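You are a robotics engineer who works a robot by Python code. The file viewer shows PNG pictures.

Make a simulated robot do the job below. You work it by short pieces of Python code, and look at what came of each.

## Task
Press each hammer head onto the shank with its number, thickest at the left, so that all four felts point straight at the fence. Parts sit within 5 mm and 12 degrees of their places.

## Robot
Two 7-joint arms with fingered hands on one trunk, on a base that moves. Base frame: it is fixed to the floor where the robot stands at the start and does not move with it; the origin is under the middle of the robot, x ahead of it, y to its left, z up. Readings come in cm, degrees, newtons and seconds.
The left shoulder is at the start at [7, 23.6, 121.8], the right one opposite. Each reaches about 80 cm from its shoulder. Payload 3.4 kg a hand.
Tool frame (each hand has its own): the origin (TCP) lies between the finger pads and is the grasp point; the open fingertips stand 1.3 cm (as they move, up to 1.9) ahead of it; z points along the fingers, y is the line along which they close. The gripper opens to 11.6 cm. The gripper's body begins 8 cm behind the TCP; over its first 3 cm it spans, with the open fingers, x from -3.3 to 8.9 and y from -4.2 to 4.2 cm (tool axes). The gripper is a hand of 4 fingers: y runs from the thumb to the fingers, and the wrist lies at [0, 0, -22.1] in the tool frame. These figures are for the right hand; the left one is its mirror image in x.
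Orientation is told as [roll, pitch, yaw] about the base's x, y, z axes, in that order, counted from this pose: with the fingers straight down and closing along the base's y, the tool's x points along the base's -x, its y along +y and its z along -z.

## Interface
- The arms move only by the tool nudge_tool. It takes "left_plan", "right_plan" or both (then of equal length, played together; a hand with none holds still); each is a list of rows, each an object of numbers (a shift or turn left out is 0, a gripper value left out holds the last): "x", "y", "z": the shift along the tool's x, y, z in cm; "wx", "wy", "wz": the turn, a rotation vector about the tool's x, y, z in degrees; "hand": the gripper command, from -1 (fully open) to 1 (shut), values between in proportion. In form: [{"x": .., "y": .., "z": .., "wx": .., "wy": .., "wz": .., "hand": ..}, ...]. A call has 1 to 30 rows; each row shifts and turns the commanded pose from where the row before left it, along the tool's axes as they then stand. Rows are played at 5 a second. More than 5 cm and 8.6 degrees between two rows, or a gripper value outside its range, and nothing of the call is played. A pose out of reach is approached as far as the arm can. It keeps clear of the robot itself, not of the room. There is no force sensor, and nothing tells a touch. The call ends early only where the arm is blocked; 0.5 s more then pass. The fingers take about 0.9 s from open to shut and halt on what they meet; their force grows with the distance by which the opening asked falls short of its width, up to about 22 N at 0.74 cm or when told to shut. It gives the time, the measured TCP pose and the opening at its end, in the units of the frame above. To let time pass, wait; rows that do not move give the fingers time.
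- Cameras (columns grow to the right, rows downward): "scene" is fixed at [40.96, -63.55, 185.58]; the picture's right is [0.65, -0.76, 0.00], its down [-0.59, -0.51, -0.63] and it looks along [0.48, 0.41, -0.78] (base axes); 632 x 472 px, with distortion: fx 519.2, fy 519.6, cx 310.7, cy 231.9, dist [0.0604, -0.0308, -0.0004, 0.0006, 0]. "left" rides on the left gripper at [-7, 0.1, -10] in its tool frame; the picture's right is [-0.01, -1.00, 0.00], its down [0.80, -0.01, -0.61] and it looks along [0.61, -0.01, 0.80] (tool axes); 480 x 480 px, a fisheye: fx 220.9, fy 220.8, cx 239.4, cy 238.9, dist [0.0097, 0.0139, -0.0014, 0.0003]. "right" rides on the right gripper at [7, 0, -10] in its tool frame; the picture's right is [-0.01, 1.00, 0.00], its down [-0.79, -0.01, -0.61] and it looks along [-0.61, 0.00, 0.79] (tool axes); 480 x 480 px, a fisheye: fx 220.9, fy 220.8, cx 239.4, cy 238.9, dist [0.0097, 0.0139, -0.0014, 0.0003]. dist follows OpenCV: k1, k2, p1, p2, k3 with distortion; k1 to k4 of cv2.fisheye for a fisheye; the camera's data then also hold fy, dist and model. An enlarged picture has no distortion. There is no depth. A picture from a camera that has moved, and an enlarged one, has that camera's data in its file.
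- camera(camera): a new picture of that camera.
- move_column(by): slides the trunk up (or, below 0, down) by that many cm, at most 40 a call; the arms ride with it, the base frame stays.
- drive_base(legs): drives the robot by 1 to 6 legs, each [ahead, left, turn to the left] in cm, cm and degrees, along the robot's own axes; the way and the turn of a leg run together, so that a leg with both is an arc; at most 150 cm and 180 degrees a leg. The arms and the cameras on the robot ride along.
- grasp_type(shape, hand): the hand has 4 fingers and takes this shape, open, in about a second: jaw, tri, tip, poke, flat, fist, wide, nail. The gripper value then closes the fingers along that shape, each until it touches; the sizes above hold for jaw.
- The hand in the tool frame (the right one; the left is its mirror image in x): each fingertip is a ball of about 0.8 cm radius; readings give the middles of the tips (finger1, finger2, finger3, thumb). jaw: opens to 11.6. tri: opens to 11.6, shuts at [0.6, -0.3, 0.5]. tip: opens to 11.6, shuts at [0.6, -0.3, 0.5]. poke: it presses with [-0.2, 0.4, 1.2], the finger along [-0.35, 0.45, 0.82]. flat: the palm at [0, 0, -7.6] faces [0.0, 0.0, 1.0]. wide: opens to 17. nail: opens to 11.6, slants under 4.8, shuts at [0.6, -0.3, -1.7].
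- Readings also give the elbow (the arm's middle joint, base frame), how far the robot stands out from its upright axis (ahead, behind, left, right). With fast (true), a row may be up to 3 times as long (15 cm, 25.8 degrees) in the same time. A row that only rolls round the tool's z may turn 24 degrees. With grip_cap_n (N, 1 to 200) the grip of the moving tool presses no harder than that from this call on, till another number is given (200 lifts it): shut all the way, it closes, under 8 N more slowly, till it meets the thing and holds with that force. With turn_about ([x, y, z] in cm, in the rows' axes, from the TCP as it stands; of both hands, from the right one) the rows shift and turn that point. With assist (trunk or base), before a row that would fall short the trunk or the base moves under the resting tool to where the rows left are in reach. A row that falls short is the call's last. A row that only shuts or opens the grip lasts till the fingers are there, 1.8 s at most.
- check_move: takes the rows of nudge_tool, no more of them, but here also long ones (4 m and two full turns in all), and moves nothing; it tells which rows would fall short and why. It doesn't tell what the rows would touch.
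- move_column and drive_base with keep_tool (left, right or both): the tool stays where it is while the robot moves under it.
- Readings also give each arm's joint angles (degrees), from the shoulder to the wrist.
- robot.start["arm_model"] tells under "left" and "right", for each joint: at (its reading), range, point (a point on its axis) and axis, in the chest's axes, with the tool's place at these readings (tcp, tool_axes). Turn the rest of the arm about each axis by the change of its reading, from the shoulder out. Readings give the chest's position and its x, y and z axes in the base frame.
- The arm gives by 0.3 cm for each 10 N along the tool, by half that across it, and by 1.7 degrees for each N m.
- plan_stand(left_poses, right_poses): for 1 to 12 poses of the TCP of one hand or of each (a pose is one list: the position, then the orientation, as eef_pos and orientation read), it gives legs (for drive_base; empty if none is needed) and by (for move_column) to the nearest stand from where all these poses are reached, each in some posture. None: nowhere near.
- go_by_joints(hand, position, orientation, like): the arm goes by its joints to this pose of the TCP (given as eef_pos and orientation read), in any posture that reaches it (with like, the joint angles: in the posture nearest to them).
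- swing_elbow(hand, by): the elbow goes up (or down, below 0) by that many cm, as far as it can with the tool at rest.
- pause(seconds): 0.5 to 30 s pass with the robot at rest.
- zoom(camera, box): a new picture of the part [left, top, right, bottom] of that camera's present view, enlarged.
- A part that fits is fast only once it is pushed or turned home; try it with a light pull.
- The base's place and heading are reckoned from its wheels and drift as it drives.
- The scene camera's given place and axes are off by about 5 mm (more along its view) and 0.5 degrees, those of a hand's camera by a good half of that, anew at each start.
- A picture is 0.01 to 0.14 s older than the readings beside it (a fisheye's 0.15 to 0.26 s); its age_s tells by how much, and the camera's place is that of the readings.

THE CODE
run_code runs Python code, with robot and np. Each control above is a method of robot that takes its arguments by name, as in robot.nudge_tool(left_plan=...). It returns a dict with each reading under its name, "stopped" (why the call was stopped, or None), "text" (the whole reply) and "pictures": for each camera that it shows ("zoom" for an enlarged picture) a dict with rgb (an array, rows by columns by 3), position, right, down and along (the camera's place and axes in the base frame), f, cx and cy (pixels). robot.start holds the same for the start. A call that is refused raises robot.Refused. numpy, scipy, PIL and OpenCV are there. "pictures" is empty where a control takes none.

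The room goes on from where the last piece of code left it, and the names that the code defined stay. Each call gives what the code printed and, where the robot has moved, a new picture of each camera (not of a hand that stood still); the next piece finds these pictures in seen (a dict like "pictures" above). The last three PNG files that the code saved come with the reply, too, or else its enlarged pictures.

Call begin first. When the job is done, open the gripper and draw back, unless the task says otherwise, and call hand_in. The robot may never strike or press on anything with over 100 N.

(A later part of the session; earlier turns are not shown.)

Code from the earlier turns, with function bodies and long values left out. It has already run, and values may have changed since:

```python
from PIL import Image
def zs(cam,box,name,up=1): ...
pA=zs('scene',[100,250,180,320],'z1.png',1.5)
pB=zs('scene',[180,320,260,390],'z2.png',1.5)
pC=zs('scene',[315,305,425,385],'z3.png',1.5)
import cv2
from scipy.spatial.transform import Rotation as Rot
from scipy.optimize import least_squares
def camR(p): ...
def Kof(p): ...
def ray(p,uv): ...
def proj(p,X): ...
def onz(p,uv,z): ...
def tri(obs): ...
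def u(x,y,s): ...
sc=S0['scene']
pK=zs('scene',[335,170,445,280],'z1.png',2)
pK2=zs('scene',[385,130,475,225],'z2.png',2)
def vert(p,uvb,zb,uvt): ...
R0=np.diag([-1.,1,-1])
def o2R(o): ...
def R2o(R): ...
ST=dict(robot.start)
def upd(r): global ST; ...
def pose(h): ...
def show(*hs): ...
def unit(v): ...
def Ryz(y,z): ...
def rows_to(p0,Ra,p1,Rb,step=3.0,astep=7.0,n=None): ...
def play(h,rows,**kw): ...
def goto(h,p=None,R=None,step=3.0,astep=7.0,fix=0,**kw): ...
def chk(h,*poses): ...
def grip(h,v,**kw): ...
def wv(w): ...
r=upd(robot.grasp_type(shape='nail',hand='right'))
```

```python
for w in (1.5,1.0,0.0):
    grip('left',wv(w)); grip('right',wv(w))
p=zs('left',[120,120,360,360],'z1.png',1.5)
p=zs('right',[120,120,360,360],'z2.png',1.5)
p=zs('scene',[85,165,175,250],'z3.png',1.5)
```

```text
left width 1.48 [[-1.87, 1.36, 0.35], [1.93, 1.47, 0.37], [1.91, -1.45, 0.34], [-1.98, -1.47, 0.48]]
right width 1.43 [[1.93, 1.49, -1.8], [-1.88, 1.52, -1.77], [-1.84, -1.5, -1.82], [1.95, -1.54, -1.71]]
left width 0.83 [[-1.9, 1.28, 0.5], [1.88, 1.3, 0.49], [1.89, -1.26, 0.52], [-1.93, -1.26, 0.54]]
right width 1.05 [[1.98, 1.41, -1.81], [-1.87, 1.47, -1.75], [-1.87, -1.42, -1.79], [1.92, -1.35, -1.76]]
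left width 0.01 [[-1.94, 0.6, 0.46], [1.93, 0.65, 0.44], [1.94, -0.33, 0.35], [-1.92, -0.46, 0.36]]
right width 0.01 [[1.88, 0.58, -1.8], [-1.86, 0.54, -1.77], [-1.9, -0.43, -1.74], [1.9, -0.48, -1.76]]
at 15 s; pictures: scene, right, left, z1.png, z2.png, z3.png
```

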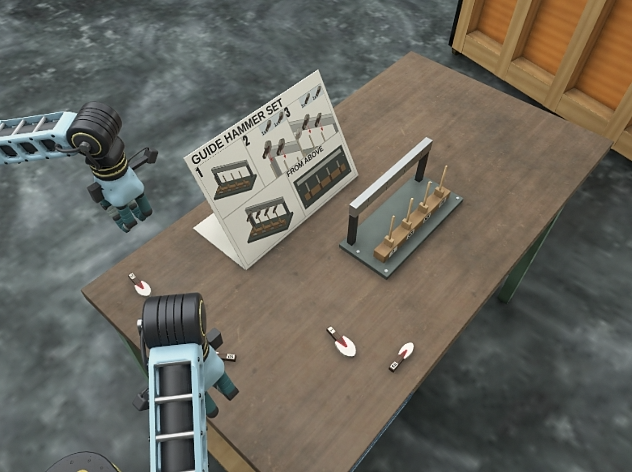

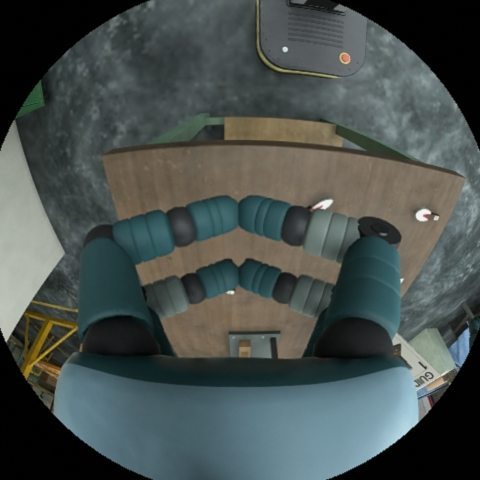

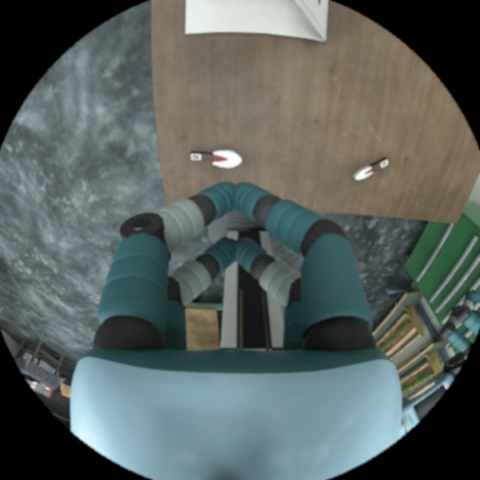

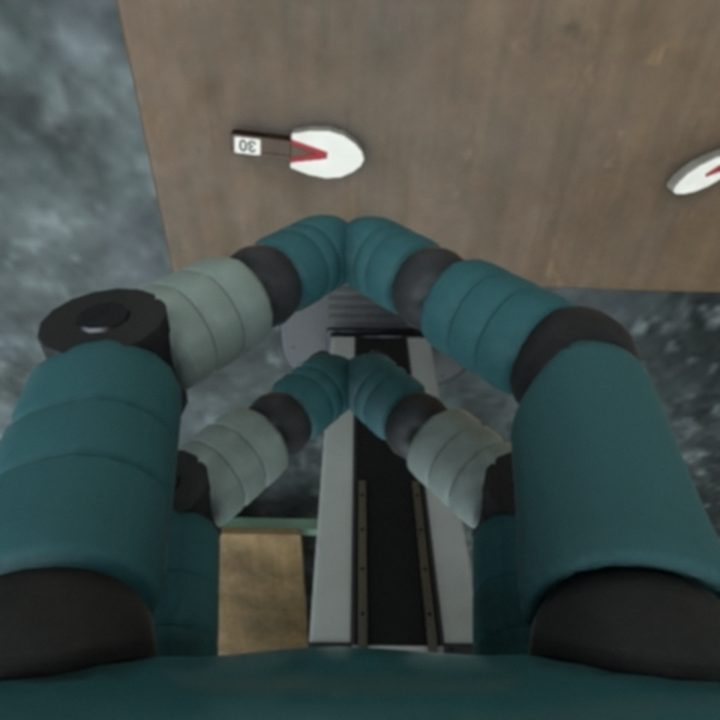

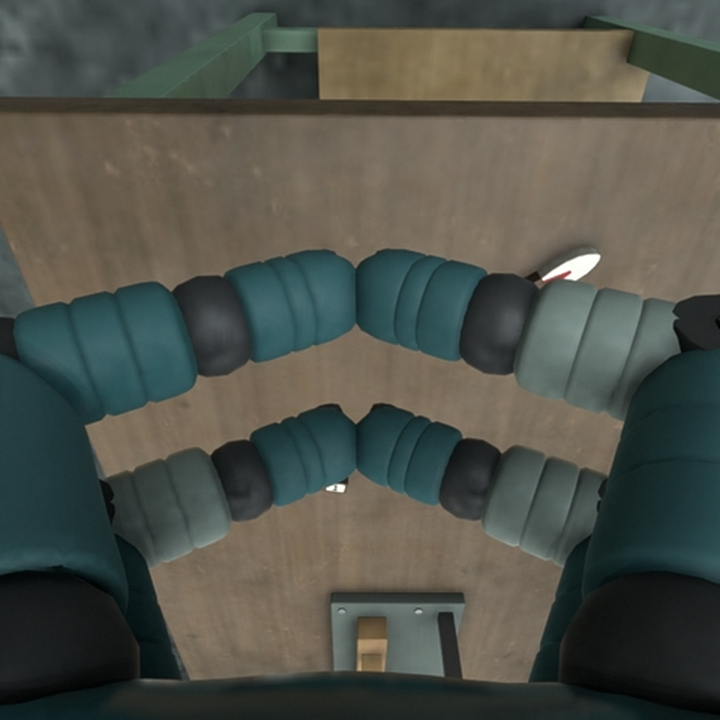

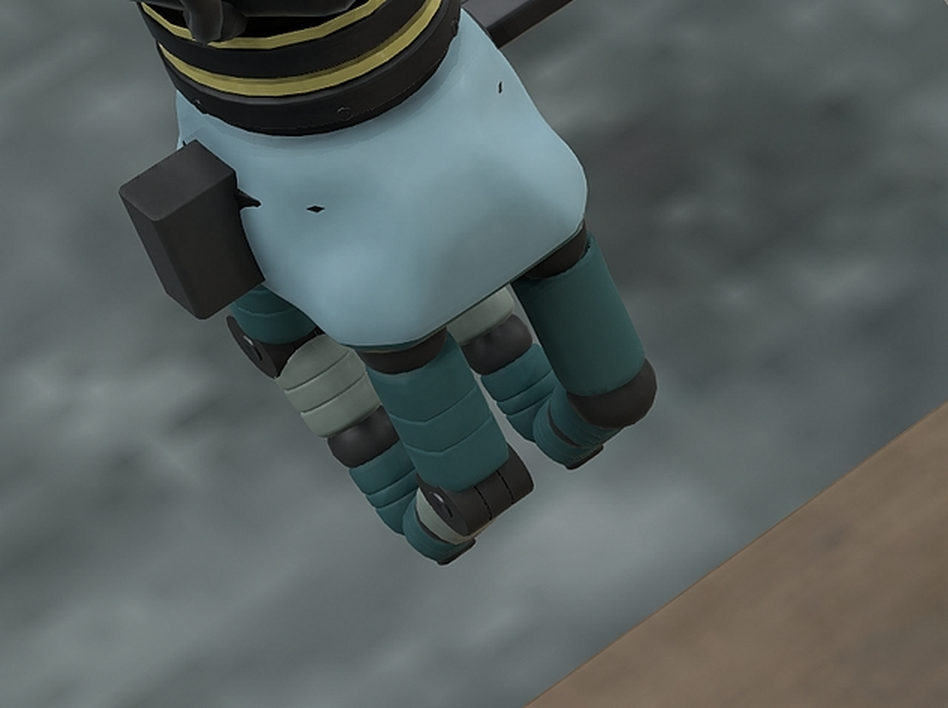

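```python
def P(p,x,y,s,z=86.05): return onz(p,u(x,y,s),z)
def dims(p,s,pts,z=86.05):
    Q={k:P(p,*v,s,z) for k,v in pts.items()}
    t=(Q['t1']+Q['t2'])/2; j=(Q['j1']+Q['j2'])/2; f=unit(j-t); h=np.cross([0,0,1],f)
    print('tail',t,'f',f,'yaw',np.degrees(np.arctan2(f[1],f[0])))
    for k,v in Q.items(): print('  ',k,round((v-t)@f,2),round((v-t)@h,2))
    return t,f,h
print(88); t,f,h=dims(pB,1.5,dict(t1=(636,348),t2=(627,402),j1=(461,329),j2=(452,380),tip=(283,338),w1=(355,309),w2=(380,382),line=(634,361)))
print(vert(pB,u(630,422,1.5),85,u(627,402,1.5)))
for z in (85.4,85.5,85.6):
    q=P(pB,517,399,1.5,z); print('hole',z,(q-t)@f,(q-t)@h)
print(30); dims(pA,1.5,dict(t1=(393,222),t2=(349,252),j1=(476,318),j2=(430,348),tip=(560,455),w1=(578,395),w2=(455,430),s1=(494,309),s2=(417,360)))
print(1); dims(pC,1.5,dict(t1=(135,187),t2=(98,212),j1=(226,289),j2=(187,316),tip=(340,445),w1=(325,335),w2=(210,412),s1=(248,277),s2=(170,331)))
print(59); dims(pC,1.5,dict(t1=(634,541),t2=(675,568),j1=(725,440),j2=(762,463),tip=(835,337),w1=(748,375),w2=(832,415),s1=(716,434),s2=(770,470)))
```

```text
88
tail [ 66.81 -21.05  86.05] f [-0.55  0.83  0.  ] yaw 123.48321478934888
   t1 0.04 -0.59
   t2 -0.04 0.59
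   j1 3.66 -0.56
   j2 3.58 0.56
   tip 7.21 0.08
   w1 5.91 -0.72
   w2 5.01 0.78
   line 0.01 -0.3
(array([ 66.34, -21.32,  85.  ]), array([ 66.38, -21.34,  85.9 ]))
hole 85.4 2.3338311342563625 0.5106030501353425
hole 85.5 2.3103589564212137 0.5550211787799153
hole 85.6 2.2868867785860716 0.5994393074244845
30
tail [65.54 12.27 86.05] f [-0.12 -0.99  0.  ] yaw -96.64914462553938
   t1 -0.02 0.58
   t2 0.02 -0.58
   j1 3.54 0.59
   j2 3.54 -0.59
   tip 7.95 0.04
   w1 6.87 1.18
   w2 5.81 -1.32
   s1 3.61 1.02
   s2 3.63 -0.97
1
tail [ 84.58 -31.18  86.05] f [-0.21 -0.98  0.  ] yaw -102.22358007360431
   t1 0.01 0.58
   t2 -0.01 -0.58
   j1 3.54 0.61
   j2 3.53 -0.61
   tip 8.38 0.17
   w1 5.95 1.74
   w2 5.84 -1.76
   s1 3.62 1.24
   s2 3.59 -1.19
59
tail [ 85.58 -46.71  86.05] f [ 1.   -0.03 -0.  ] yaw -1.7443628831741995
   t1 -0.05 0.56
   t2 0.05 -0.56
   j1 3.47 0.5
   j2 3.59 -0.5
   tip 7.46 0.13
   w1 5.22 1.1
   w2 5.73 -1.01
   s1 3.45 0.75
   s2 3.57 -0.75
at 15 s; pictures: none, as the robot has not moved
```

```python
def zoom_at(cam,X,half,pic=None):
    if pic is None: pic=robot.camera(camera=cam)['pictures'][cam]
    c=proj(pic,X); H,W=pic['rgb'].shape[:2]
    hx=half*W/H
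    x0=int(round(np.clip(c[0]-hx,0,W-2*hx))); y0=int(round(np.clip(c[1]-half,0,H-2*half)))
    return robot.zoom(camera=cam,box=[x0,y0,int(x0+2*hx),int(y0+2*half)])['pictures']['zoom']
def save(p,name,up=1.5,marks=None):
    im=p['rgb'] if isinstance(p,dict) else p
    im=cv2.resize(np.ascontiguousarray(im),None,fx=up,fy=up,interpolation=cv2.INTER_CUBIC)
    for m in (marks if marks is not None else []):
        cv2.drawMarker(im,(int(round((m[0]+.5)*up-.5)),int(round((m[1]+.5)*up-.5))),(0,255,0),cv2.MARKER_CROSS,9,1)
    Image.fromarray(im).save(name)
def red_c(p,near,rad=70):
    im=p['rgb'].astype(float); m=((im[...,0]>1.55*im[...,1])&(im[...,0]>1.3*im[...,2])&(im[...,0]>90)).astype(np.uint8)
    yy,xx=np.nonzero(m); k=np.hypot(xx-near[0],yy-near[1])<rad
    if k.sum()<15: return None
    return np.array([xx[k].mean(),yy[k].mean()])
RED={30:np.array([65.0,7.9,86.05]),88:np.array([64.3,-17.2,86.05]),1:np.array([83.7,-35.6,86.05]),59:np.array([90.0,-46.8,86.05])}
upd(robot.grasp_type(shape='jaw',hand='left')); upd(robot.grasp_type(shape='jaw',hand='right'))
CAL={'left':[], 'right':[]}
def calview(h,ids):
    pic=robot.camera(camera=h)['pictures'][h]; pt,Rt=pose(h)
    for i in ids:
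        c=proj(pic,RED[i])
        if np.hypot(c[0]-240,c[1]-240)>200 or c[1]>340: continue
        z=zoom_at(h,RED[i],40,pic); uv=red_c(z,proj(z,RED[i]))
        if uv is not None:
            CAL[h].append(dict(i=i,p=z,uv=uv,pt=pt,Rt=Rt)); print('  ',i,uv-proj(z,RED[i]),round(z['f']))
calview('left',[30,88])
chk('left',([64,4,98],o2R([0,0,0])),([64,14,98],o2R([0,0,-50])),([65,14,98],o2R([0,0,-97])),([62,0,98],o2R([0,0,60])))
```

```text
30 [-11.83  24.32] 1089
   88 [-12.46  12.36] 756
every row is in reach
left fingertips at the last pose, as now bent (base frame): [[57.1, 5.0, 97.4], [55.2, 1.7, 97.4], [66.6, -4.9, 97.4], [68.6, -1.6, 97.5]]
at 16 s; pictures: scene, right, left, 036_zoom.png, 037_zoom.png
```

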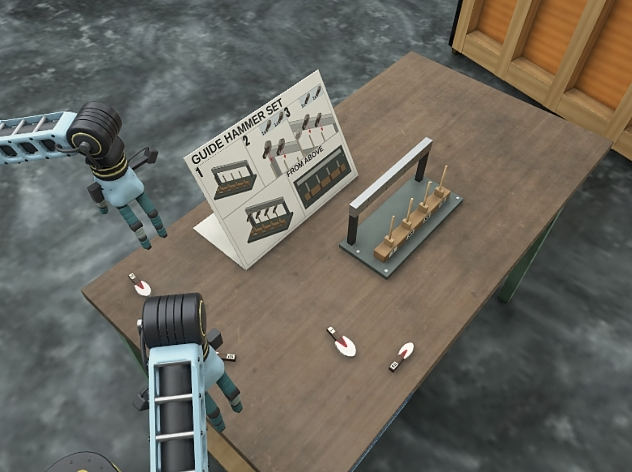

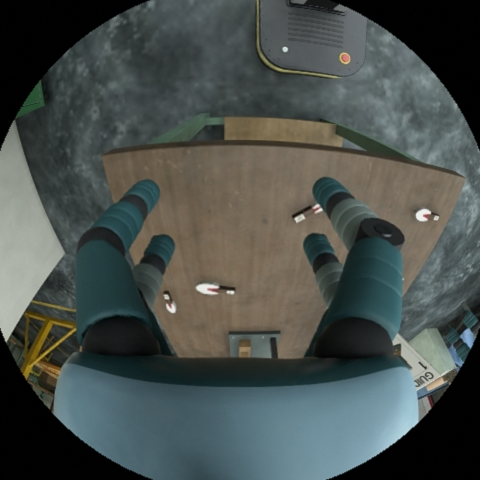

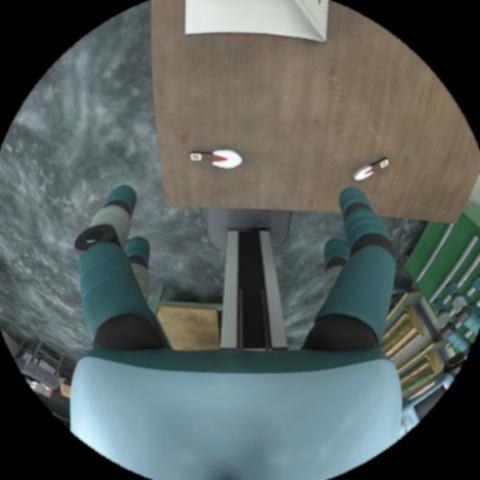

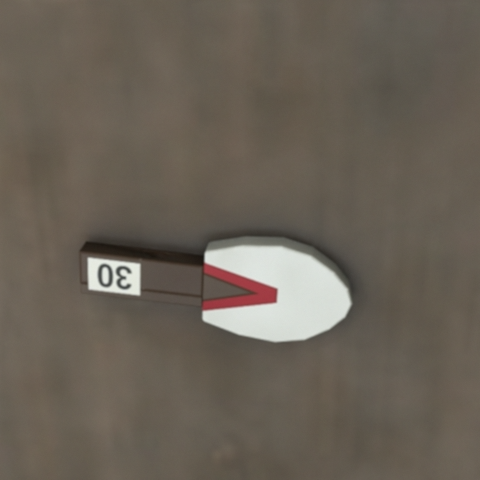

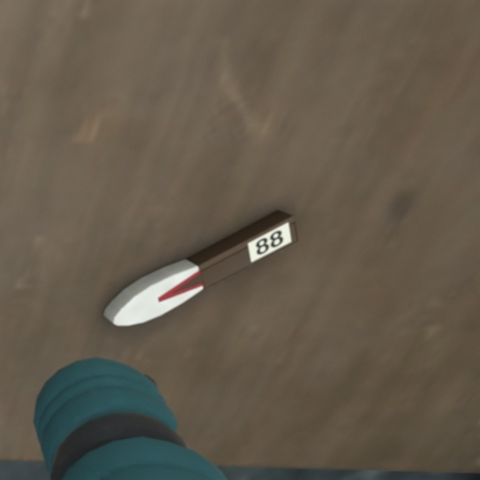

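```python
for p,o in [([62,4,98],[0,0,0]),([62,2,96],[0,0,60]),([64,8,95],[0,-25,30]),([62,2,97],[25,0,0]),([62,8,97],[-30,0,-20]),([64,9,93],[0,0,-50]),([65,10,100],[0,0,-110]),([65,12,93],[0,0,-97])]:
    r=goto('left',p,o2R(o))
    if r['stopped']: break
    calview('left',[30,88])
show()
```

```text
left at [61.85  4.07 97.94] err [-0.15  0.07 -0.06] ang 0.28
   30 [-8.45 40.12] 956
   88 [-27.22  17.82] 511
left at [62.03  1.97 95.95] err [ 0.03 -0.03 -0.05] ang 0.55
   30 [-44.68  14.84] 832
   88 [  0.58 -20.09] 1063
left at [64.03  7.97 95.09] err [ 0.03 -0.03  0.09] ang 0.24
   30 [-30.03  16.68] 1258
   88 [-31.57   3.67] 602
left at [61.91  1.92 96.94] err [-0.09 -0.08 -0.06] ang 0.52
   30 [-16.9   30.98] 1003
left at [62.04  8.05 96.82] err [ 0.04  0.05 -0.18] ang 0.37
   30 [ 5.12 37.  ] 936
   88 [-10.24  18.8 ] 511
left at [64.01  9.14 93.06] err [0.01 0.14 0.06] ang 0.37
   30 [19.16 35.42] 1137
left at [ 64.99  10.01 100.07] err [-0.01  0.01  0.07] ang 0.25
   30 [21.76  8.39] 1042
left at [65.02 11.94 93.07] err [ 0.02 -0.06  0.07] ang 0.35
   30 [24.08 -0.57] 1004
left [65.02, 11.94, 93.07] [-0.2, 0.2, -97.2] w 11.53 q [83.2, 31.2, -92.4, 87.2, -95.6, 84.0, -131.0] elb [45.53, 35.25, 118.76]
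right [53.85, -29.47, 106.48] [0.1, 0.1, 0.1] w 11.57 q [52.6, 65.6, -34.6, 120.7, -92.6, 114.8, 137.3] elb [32.85, -47.79, 116.05]
at 32 s; pictures: scene, left, 061_zoom.png, 064_zoom.png, 067_zoom.png
```

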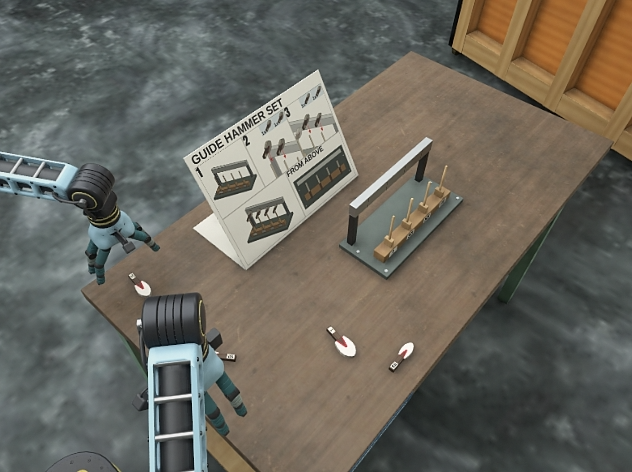

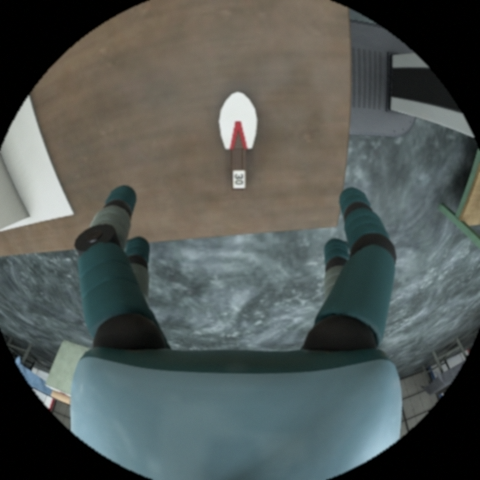

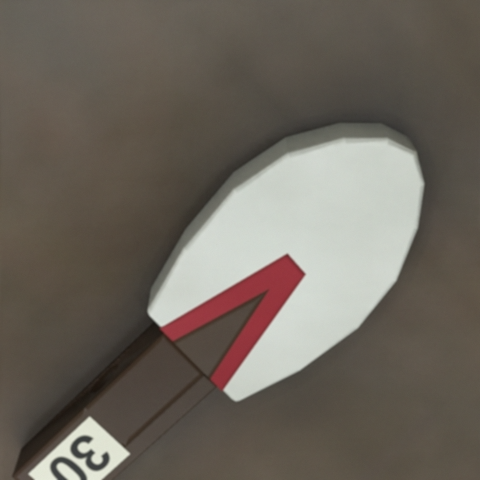

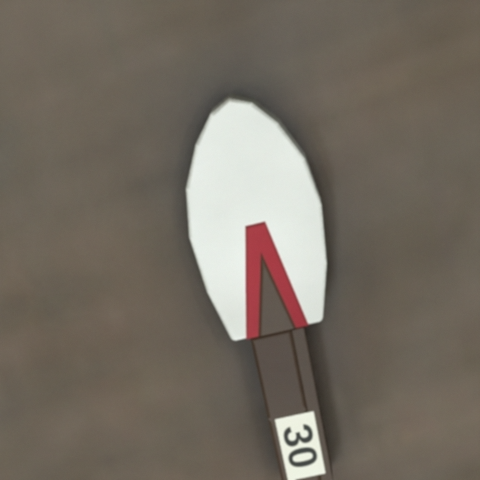

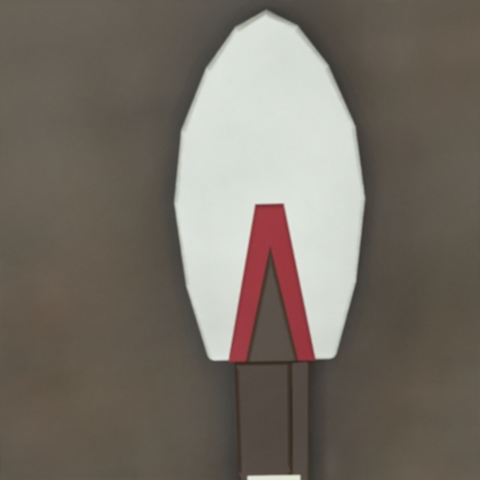

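```python
def corr(p,Rt,d):
    q=dict(p); Rc=Rt@Rot.from_rotvec(np.radians(d[3:6])).as_matrix()@Rt.T
    q['position']=np.array(p['position'])+Rt@d[:3]
    for k in('right','down','along'): q[k]=Rc@np.array(p[k])
    return q
def fitcal(h,ids):
    D=CAL[h]
    for c in D: c['uv']=red_c(c['p'],c['uv'],130)
    def res(x):
        out=[]
        for c in D:
            X=x[6+3*ids.index(c['i']):][:3]; o,d=ray(corr(c['p'],c['Rt'],x[:6]),c['uv'])
            e=(X-o)-d*((X-o)@d); out+=list(e/(0.05+0.002*np.linalg.norm(X-o)))
        return np.r_[out,x[:3]/0.3,x[3:6]/0.3]
    s=least_squares(res,np.r_[np.zeros(6),np.concatenate([RED[i] for i in ids])])
    print(s.x[:6],s.x[6:].reshape(-1,3)); print('sd',np.sqrt(np.diag(np.linalg.inv(s.jac.T@s.jac))))
    for c in D:
        X=s.x[6+3*ids.index(c['i']):][:3]; o,d=ray(corr(c['p'],c['Rt'],s.x[:6]),c['uv']); print(c['i'],(X-o)-d*((X-o)@d), 'cam in tool',c['Rt'].T@(c['p']['position']-c['pt']))
    return s.x
xl=fitcal('left',[30,88])
```

```text
[-0.11 -0.37 -0.22 -0.63  0.04  0.04] [[ 64.36   8.26  86.13]
 [ 64.02 -16.46  86.24]]
sd [0.09 0.09 0.15 0.22 0.2  0.24 0.04 0.05 0.18 0.12 0.31 0.27]
30 [ 0.02 -0.03 -0.01] cam in tool [-6.87  0.06 -9.9 ]
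88 [ 0.07  0.2  -0.15] cam in tool [-6.87  0.06 -9.9 ]
30 [ 0.13  0.07 -0.01] cam in tool [-6.93  0.08 -9.99]
88 [ 0.26 -0.01 -0.05] cam in tool [-6.93  0.08 -9.99]
30 [ 0.23 -0.09 -0.02] cam in tool [ -6.95   0.15 -10.  ]
88 [-0.68 -0.04  0.09] cam in tool [ -6.95   0.15 -10.  ]
30 [-0.19 -0.09  0.01] cam in tool [-6.84  0.1  -9.99]
88 [ 0.31 -0.12  0.11] cam in tool [-6.84  0.1  -9.99]
30 [-0.06  0.02  0.03] cam in tool [-6.98  0.19 -9.87]
30 [ 0.   -0.02  0.  ] cam in tool [ -6.8    0.1  -10.17]
88 [ 0.07  0.02 -0.05] cam in tool [ -6.8    0.1  -10.17]
30 [ 0.05 -0.06 -0.03] cam in tool [ -6.86  -0.01 -10.11]
30 [-0.12  0.   -0.01] cam in tool [ -7.     0.06 -10.06]
30 [-0.07  0.17  0.03] cam in tool [-6.96  0.07 -9.87]
at 32 s; pictures: none, as the robot has not moved
```

```python
DL=xl[:6].copy(); DR=np.zeros(6)
NOM={}
def cpic(h,p): return corr(p,pose(h)[1],DL if h=='left' else DR)
upd(robot.grasp_type(shape='nail',hand='left')); grip('left',wv(2.8))
pic=robot.camera(camera='left')['pictures']['left']
z=cpic('left',zoom_at('left',[64.8,11,86.1],65,pic))
pt,Rt=pose('left')
tips=[pt+Rt@np.array(t) for t in ST['left_fingertips']]
save(z,'z1.png',2,proj(z,tips))
save(cpic('left',pic),'z2.png',2,proj(cpic('left',pic),tips))
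show('left')
```

```text
left width 2.78 [[-1.85, 2.13, -1.84], [1.95, 2.21, -1.79], [1.92, -2.13, -1.84], [-1.88, -2.1, -1.85]]
left [64.99, 11.87, 92.91] [-0.2, 0.1, -96.9] w 2.78 q [83.2, 31.5, -92.4, 87.6, -95.7, 83.8, -130.5] elb [45.67, 35.45, 118.91]
at 35 s; pictures: scene, left, z1.png, z2.png
```

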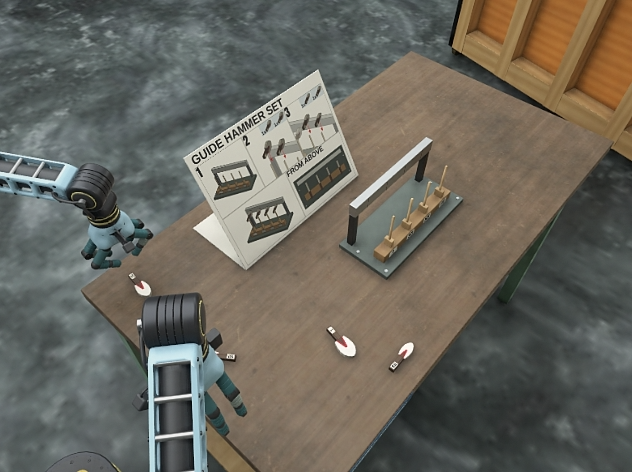

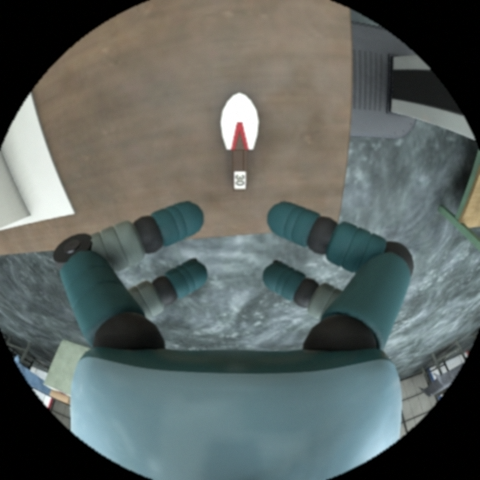

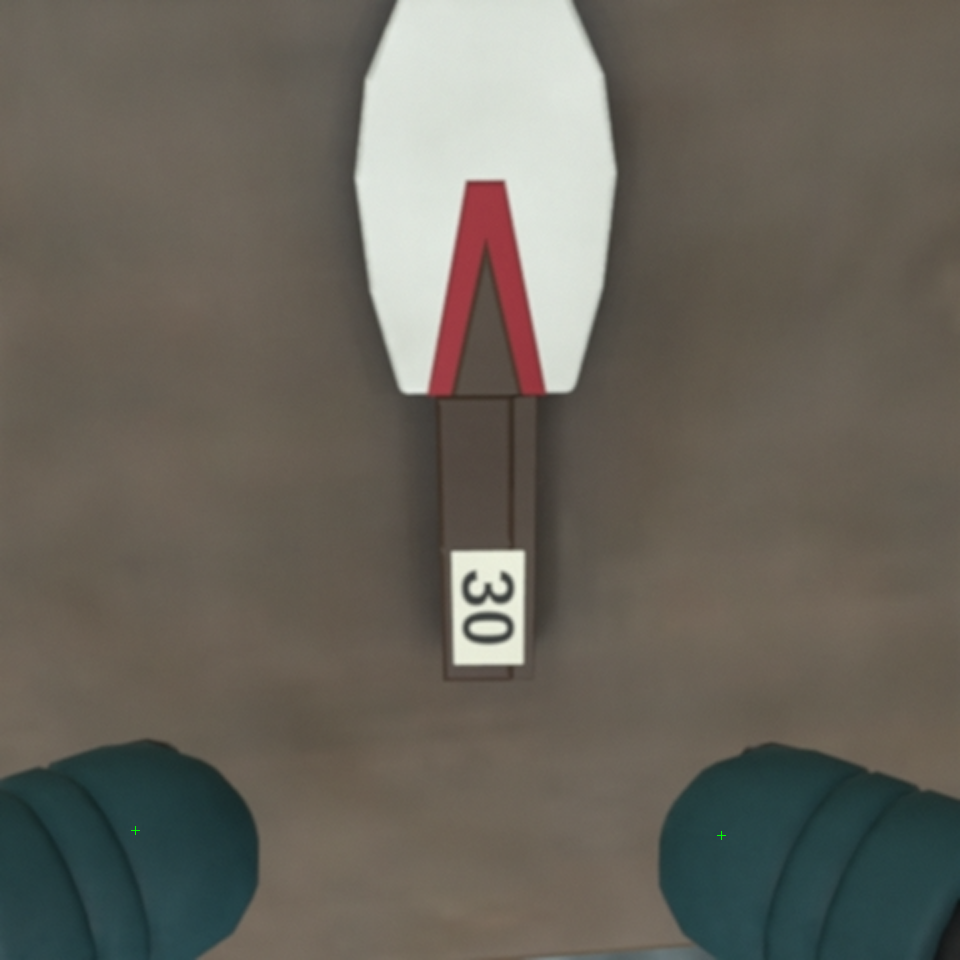

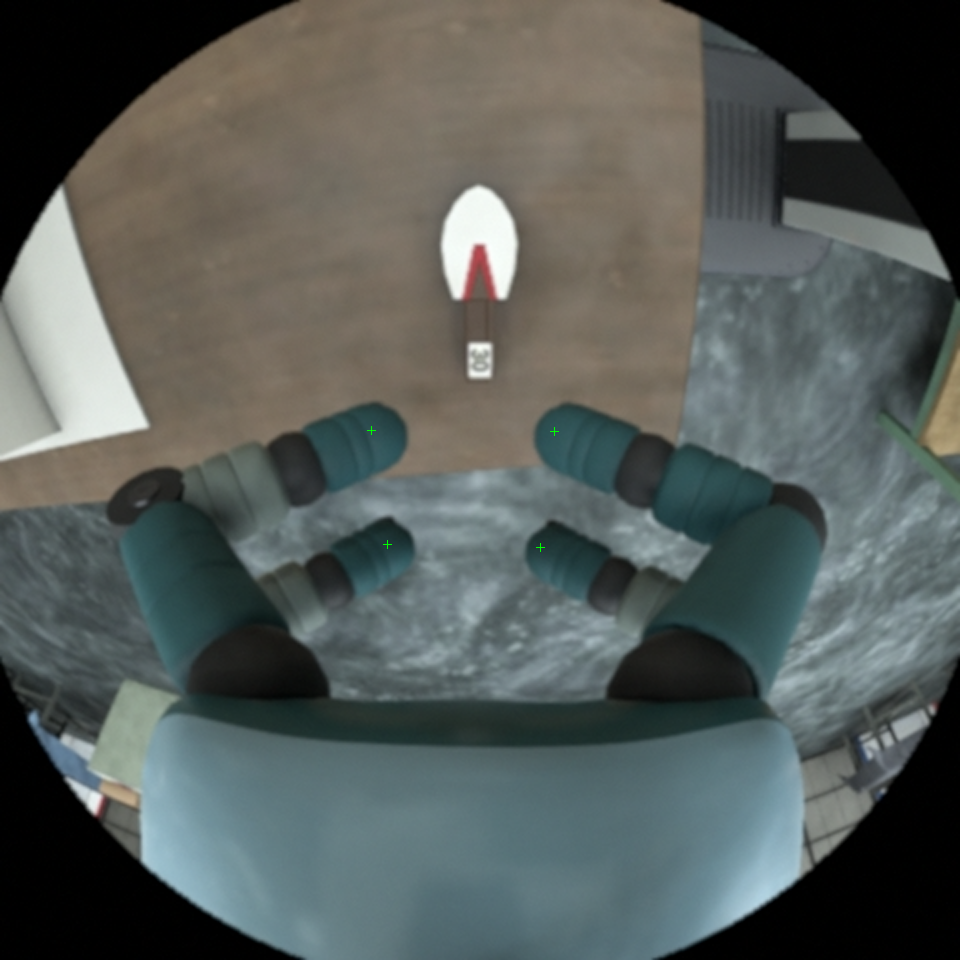

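```python
def nominal(h,D):
    t=np.mean([c['Rt'].T@(c['p']['position']-c['pt']) for c in D],0)
    R=Rot.from_matrix([c['Rt'].T@camR(c['p']).T for c in D]); Rm=R.mean()
    print(t,Rm.as_matrix().T,np.degrees((R*Rm.inv()).as_rotvec()).std(0))
    return t,Rm.as_matrix()
NOM['left']=nominal('left',CAL['left'])
def toolcam(h,p,d=None):
    # camera expressed in the tool frame
    if d is None: d=DL if h=='left' else DR
    t,Rm=NOM[h]; Rm=Rot.from_rotvec(np.radians(d[3:6])).as_matrix()@Rm
    q=dict(p); q['position']=t+d[:3]; q['right'],q['down'],q['along']=Rm.T
    return q
def worldcam(h,p,pt=None,Rt=None,d=None):
    if pt is None: pt,Rt=pose(h)
    # average the two noisy readings of the tool pose
    t,Rm=NOM[h]; R2=Rot.from_matrix(camR(p).T@Rm.T).as_matrix(); p2=p['position']-R2@t
    Ra=Rot.from_matrix([Rt,R2]).mean().as_matrix(); pa=(pt+p2)/2
    q=toolcam(h,p,d); q['position']=pa+Ra@q['position']
    for k in('right','down','along'): q[k]=Ra@q[k]
    q['pt']=pa;q['Rt']=Ra
    return q
zraw=zoom_at('left',[64.8,11,86.1],65,pic)
TIPC={'left':[(zraw,u(458.5,848,2),np.array([-1.89,0,-1.82])),(pic,u(470.5,547,2),np.array([1.91,0,-1.82]))]}
def fitcal(h,ids):
    D=CAL[h]
    def res(x):
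        out=[]
        for c in D:
            X=x[6+3*ids.index(c['i']):][:3]; o,d=ray(worldcam(h,c['p'],c['pt'],c['Rt'],x[:6]),c['uv'])
            e=(X-o)-d*((X-o)@d); out+=list(e/(0.06+0.003*np.linalg.norm(X-o)))
        for p,uv,X in TIPC[h]:
            o,d=ray(toolcam(h,p,x[:6]),uv); out+=list(((X-o)-d*((X-o)@d))/np.array([0.07,0.025,0.07]))
        return np.r_[out,x[:3]/0.3,x[3:6]/0.3]
    s=least_squares(res,np.r_[np.zeros(6),np.concatenate([RED[i] for i in ids])])
    print(s.x[:6],s.x[6:].reshape(-1,3)); print('sd',np.sqrt(np.diag(np.linalg.inv(s.jac.T@s.jac))))
    for c in D:
        X=s.x[6+3*ids.index(c['i']):][:3]; o,d=ray(worldcam(h,c['p'],c['pt'],c['Rt'],s.x[:6]),c['uv']); print(c['i'],(X-o)-d*((X-o)@d))
    for p,uv,X in TIPC[h]:
        o,d=ray(toolcam(h,p,s.x[:6]),uv); print('tip',(X-o)-d*((X-o)@d))
    return s.x
xl=fitcal('left',[30,88]); DL=xl[:6].copy()
zw=worldcam('left',zraw)
for zz in (86.0,86.2):
    t,f,h=dims(zw,2,dict(t1=(443,680),t2=(535,679),j1=(438,397),j2=(538,397),l1=(452,551),l2=(525,551),l3=(453,664),l4=(524,664),r1=(467,181),r2=(505,181),w1=(355,177),w2=(617,173)),zz)
```

```text
[ -6.9    0.09 -10.  ] [[-0.01 -1.   -0.  ]
 [ 0.79 -0.01 -0.61]
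 [ 0.61 -0.01  0.79]] [0.07 0.06 0.11]
[-0.19 -0.28 -0.32 -0.39  0.09 -0.11] [[ 64.39   8.25  86.07]
 [ 64.09 -16.72  86.21]]
sd [0.1  0.05 0.11 0.18 0.21 0.23 0.05 0.06 0.24 0.14 0.4  0.37]
30 [ 0.01  0.01 -0.  ]
88 [ 0.05  0.19 -0.14]
30 [ 0.15  0.06 -0.02]
88 [ 0.26 -0.02 -0.04]
30 [ 0.24 -0.11 -0.02]
88 [-0.66 -0.05  0.1 ]
30 [-0.2  -0.1   0.01]
88 [ 0.32 -0.09  0.07]
30 [-0.03  0.02  0.02]
30 [-0.03  0.05  0.  ]
88 [ 0.06  0.02 -0.04]
30 [ 0.01 -0.06 -0.02]
30 [-0.07 -0.04 -0.01]
30 [-0.07  0.15  0.03]
tip [-0.06  0.01  0.03]
tip [ 0.04 -0.01 -0.04]
tail [64.77 12.88 86.  ] f [-0.1  -0.99  0.  ] yaw -95.9543819157737
   t1 -0.0 0.62
   t2 0.0 -0.62
   j1 3.63 0.6
   j2 3.62 -0.6
   l1 1.77 0.47
   l2 1.76 -0.46
   l3 0.23 0.48
   l4 0.22 -0.47
   r1 5.87 0.22
   r2 5.87 -0.19
   w1 5.91 1.44
   w2 5.94 -1.41
tail [64.76 12.79 86.2 ] f [-0.1  -0.99  0.  ] yaw -95.95438191577387
   t1 -0.0 0.61
   t2 0.0 -0.61
   j1 3.59 0.59
   j2 3.58 -0.59
   l1 1.74 0.46
   l2 1.74 -0.46
   l3 0.22 0.48
   l4 0.22 -0.46
   r1 5.8 0.22
   r2 5.8 -0.19
   w1 5.85 1.43
   w2 5.87 -1.4
at 35 s; pictures: 074_zoom.png
```

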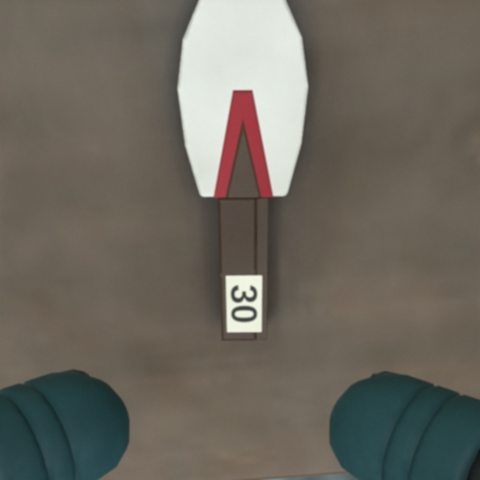

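```python
def pickpose(t,f,d=0.65):
    f=unit([f[0],f[1],0]); R=Ryz(np.cross([0,0,1],f),[0,0,-1]); return np.array([t[0],t[1],0])+(d-1.9)*f,R
pp,Rp=pickpose([64.77,12.83],f)
goto('left',pp+[0,0,88],Rp); goto('left',pp+[0,0,85.6],Rp,step=1)
def lookL(box=(160,110,320,270),name='z1.png',h='left',up=2):
    z=robot.zoom(camera=h,box=list(box))['pictures']['zoom']; save(z,name,up); return z
z=lookL()
save(zoom_at('scene',[65,11,86],30),'z2.png')
show('left'); print(ST['left_fingertips'])
```

```text
left at [64.86 14.1  88.02] err [-0.04  0.03  0.02] ang 0.33
left at [65.04 14.13 85.6 ] err [0.14 0.06 0.  ] ang 0.36
left [65.04, 14.13, 85.6] [0.2, 0.3, -96.0] w 2.76 q [76.4, 32.5, -95.8, 84.0, -100.8, 75.8, -132.6] elb [44.71, 35.87, 115.62]
[[-1.83, 2.19, -1.67], [1.9, 2.23, -1.7], [1.85, -2.15, -1.7], [-1.94, -2.16, -1.66]]
at 37 s; pictures: scene, left, z1.png, z2.png
```

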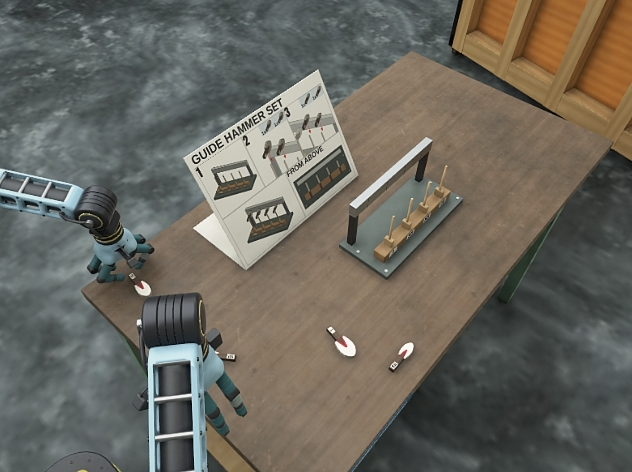

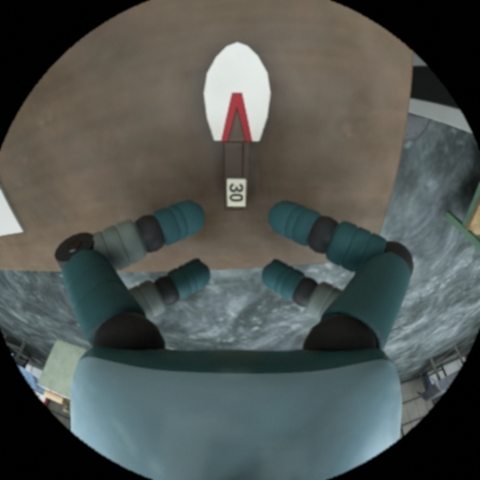

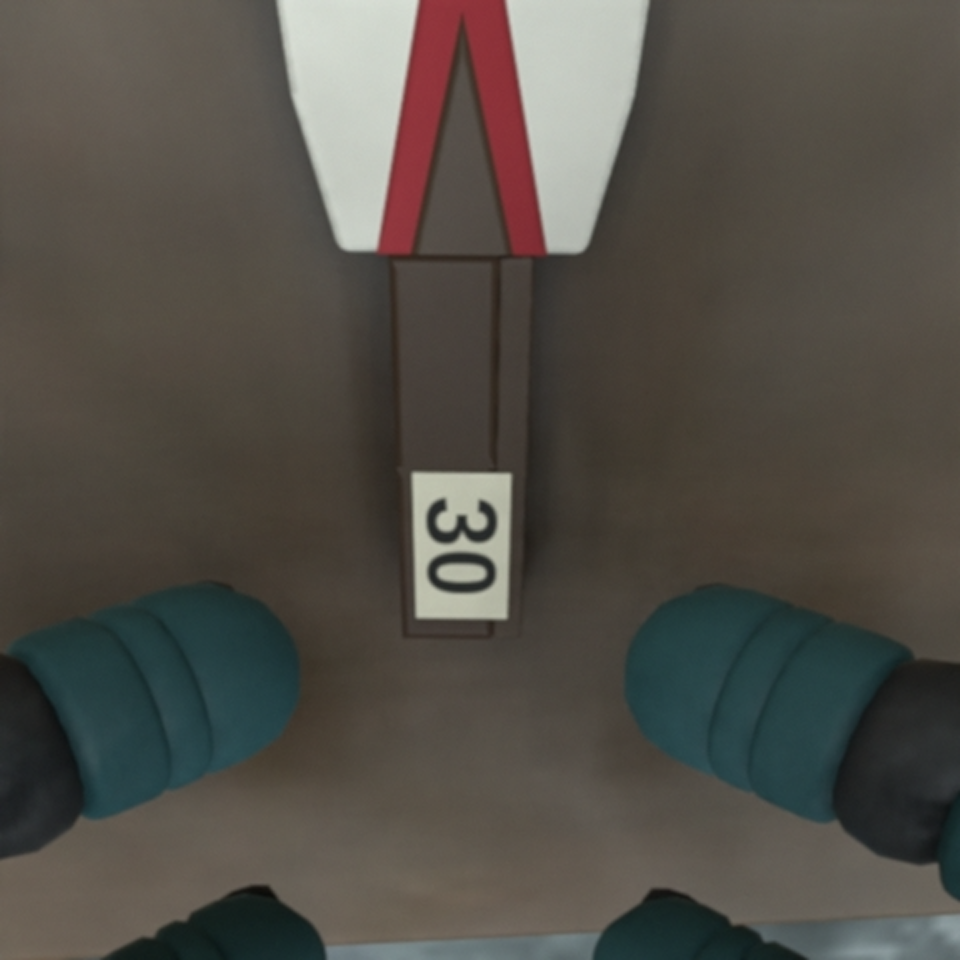

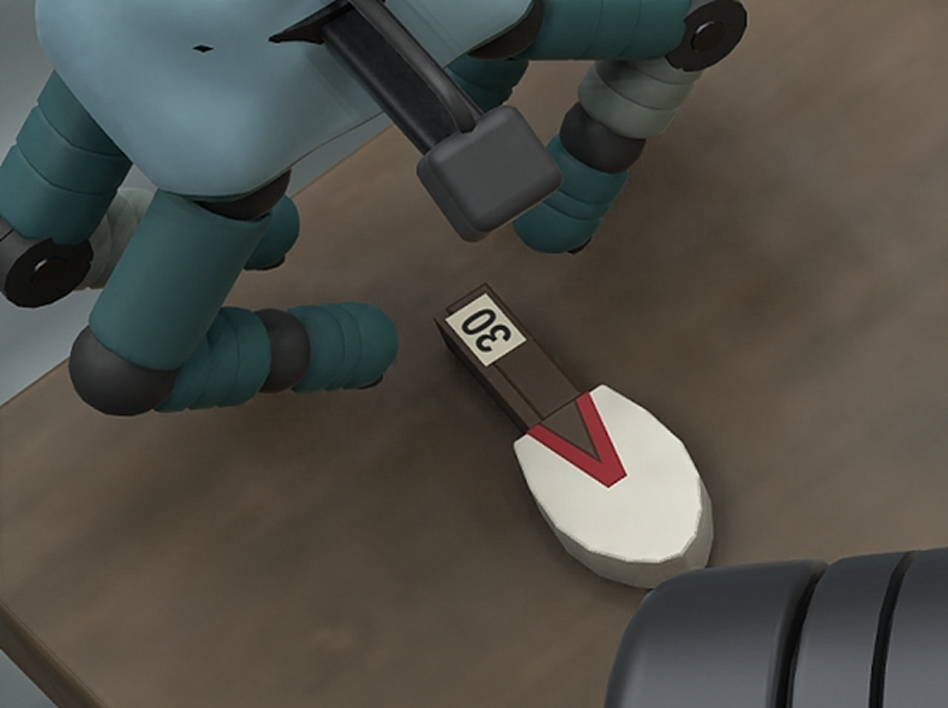

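```python
zw=worldcam('left',z)
for zz in (86.0,86.2):
    t,f,h=dims(zw,2,dict(t1=(403,636),t2=(521,636),j1=(392,259),j2=(533,259)),zz)
def rel(h,d,n=1,**kw):
    # shift by d (base axes) without re-reading the pose
    Rt=pose(h)[1]; v=Rt.T@np.array(d,float)/n
    rows=[dict(x=float(v[0]),y=float(v[1]),z=float(v[2])) for i in range(n)]
    r=upd(robot.nudge_tool(**{h+'_plan':rows},**kw)); print(h,ST[h+'_eef_pos'],ST[h+'_orientation'],'w',ST[h+'_width'],np.array(ST[h+'_fingertips']).round(2).tolist()); return r
for d in (-0.7,-0.3,-0.2,-0.2):
    rel('left',[0,0,d])
z=lookL()
save(zoom_at('scene',[65,11,86],25),'z2.png')
```

```text
tail [64.79 12.69 86.  ] f [-0.1  -0.99  0.  ] yaw -95.83895138239586
   t1 -0.01 0.6
   t2 0.01 -0.6
   j1 3.54 0.58
   j2 3.56 -0.58
tail [64.77 12.58 86.2 ] f [-0.1  -0.99  0.  ] yaw -95.83895138239583
   t1 -0.01 0.59
   t2 0.01 -0.59
   j1 3.47 0.57
   j2 3.49 -0.57
left [65.11, 14.22, 84.9] [0.2, 0.3, -96.0] w 2.76 [[-1.83, 2.19, -1.67], [1.9, 2.23, -1.7], [1.85, -2.15, -1.7], [-1.94, -2.16, -1.66]]
left [65.0, 14.15, 84.63] [0.1, 0.3, -96.1] w 2.76 [[-1.83, 2.19, -1.67], [1.9, 2.23, -1.7], [1.85, -2.15, -1.7], [-1.94, -2.16, -1.66]]
left [65.1, 14.26, 84.46] [0.2, 0.3, -96.1] w 2.76 [[-1.83, 2.19, -1.67], [1.9, 2.23, -1.7], [1.85, -2.15, -1.7], [-1.94, -2.16, -1.66]]
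left [65.09, 14.14, 84.17] [0.2, 0.2, -96.1] w 2.77 [[-1.83, 2.19, -1.67], [1.9, 2.23, -1.7], [1.85, -2.15, -1.7], [-1.94, -2.16, -1.66]]
at 40 s; pictures: scene, left, z1.png, z2.png
```

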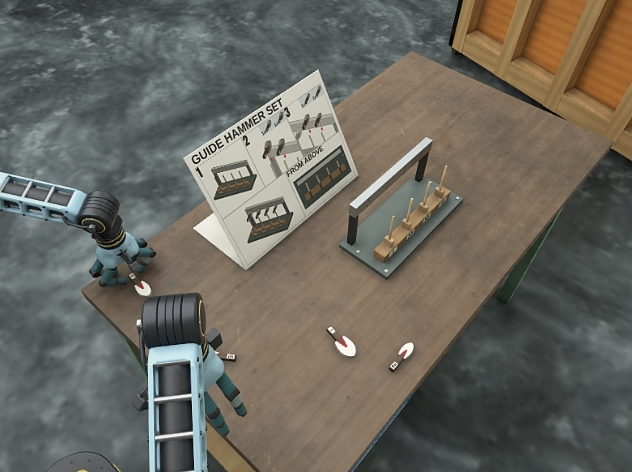

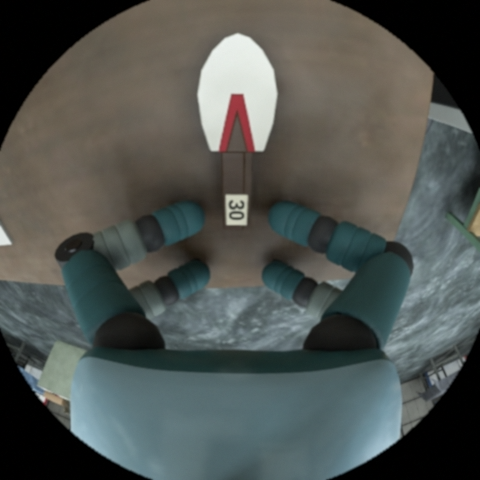

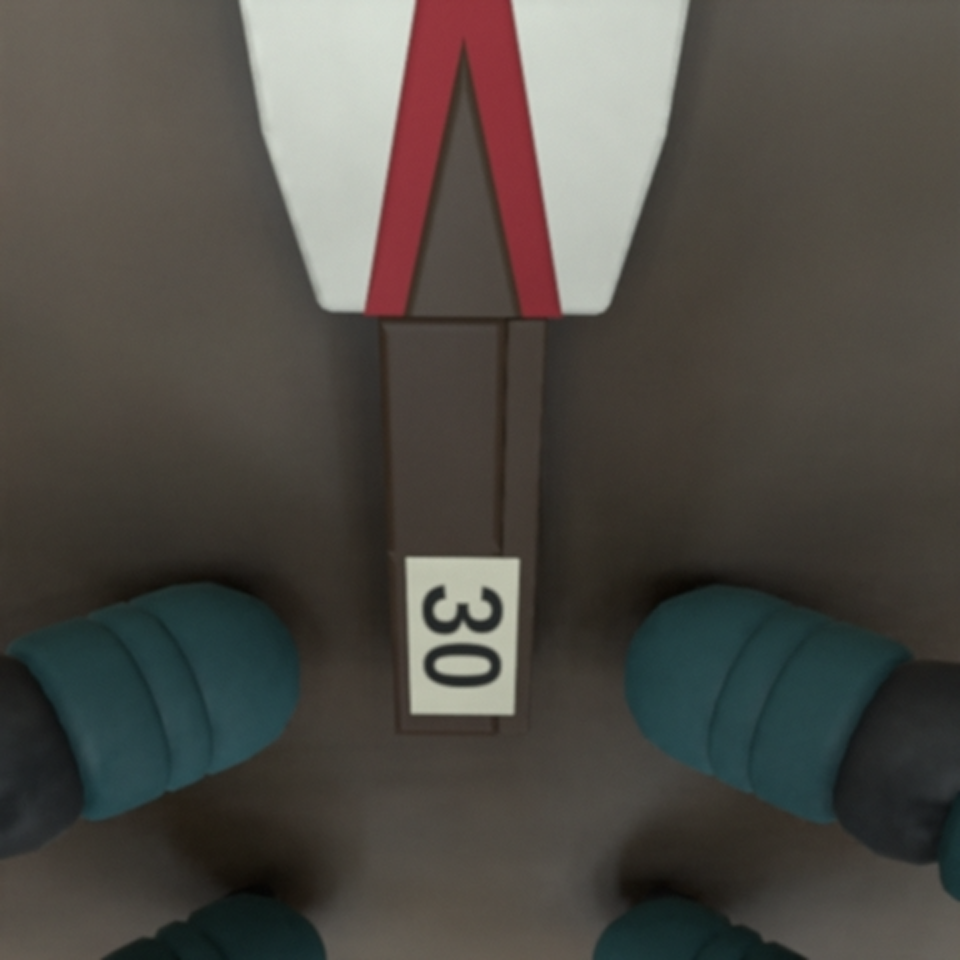

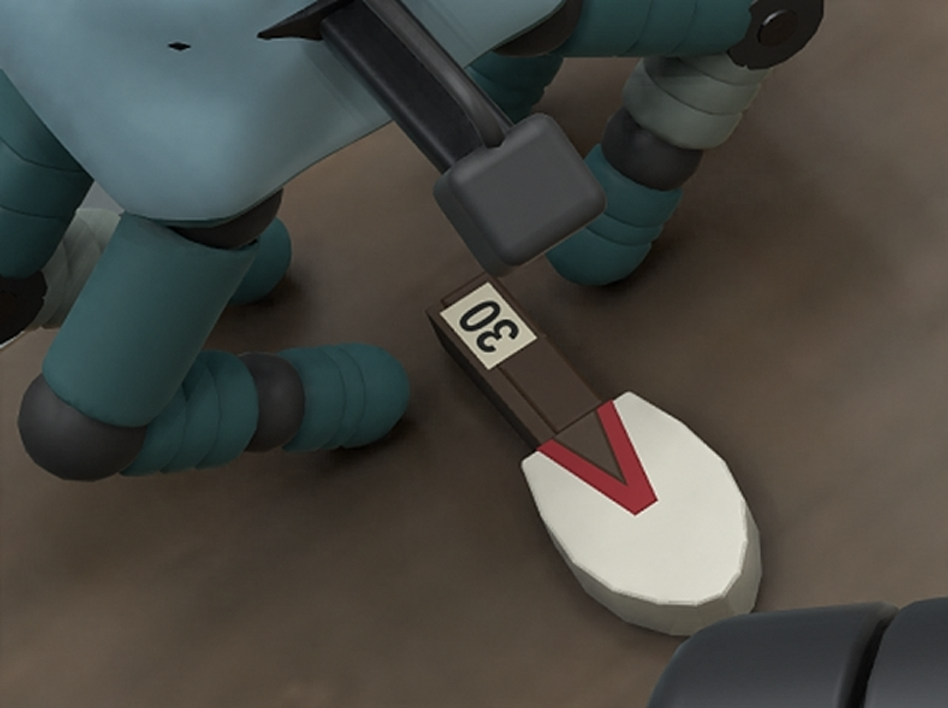

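```python
rel('left',np.array([0,0,-0.12])+0.1*f)
grip('left',1,grip_cap_n=5)
z=lookL()
rel('left',[0,0,1.6],n=2)
z2=lookL(name='z2.png')
save(zoom_at('scene',[65,10,87],25),'z3.png')
```

```text
left [65.06, 14.1, 84.13] [0.2, 0.2, -96.0] w 2.85 [[-1.83, 2.19, -1.67], [1.9, 2.23, -1.7], [1.85, -2.15, -1.7], [-2.01, -2.15, -1.83]]
left width 0.65 [[-1.92, 1.36, -1.76], [1.89, 0.74, -1.71], [1.87, -0.76, -1.65], [-1.86, -1.33, -1.81]]
left [64.96, 13.98, 85.79] [0.3, 0.3, -96.0] w 0.57 [[-1.86, 1.16, -1.81], [1.94, 0.63, -1.97], [1.95, -0.58, -1.81], [-1.81, -1.21, -1.85]]
at 43 s; pictures: scene, left, z1.png, z2.png, z3.png
```

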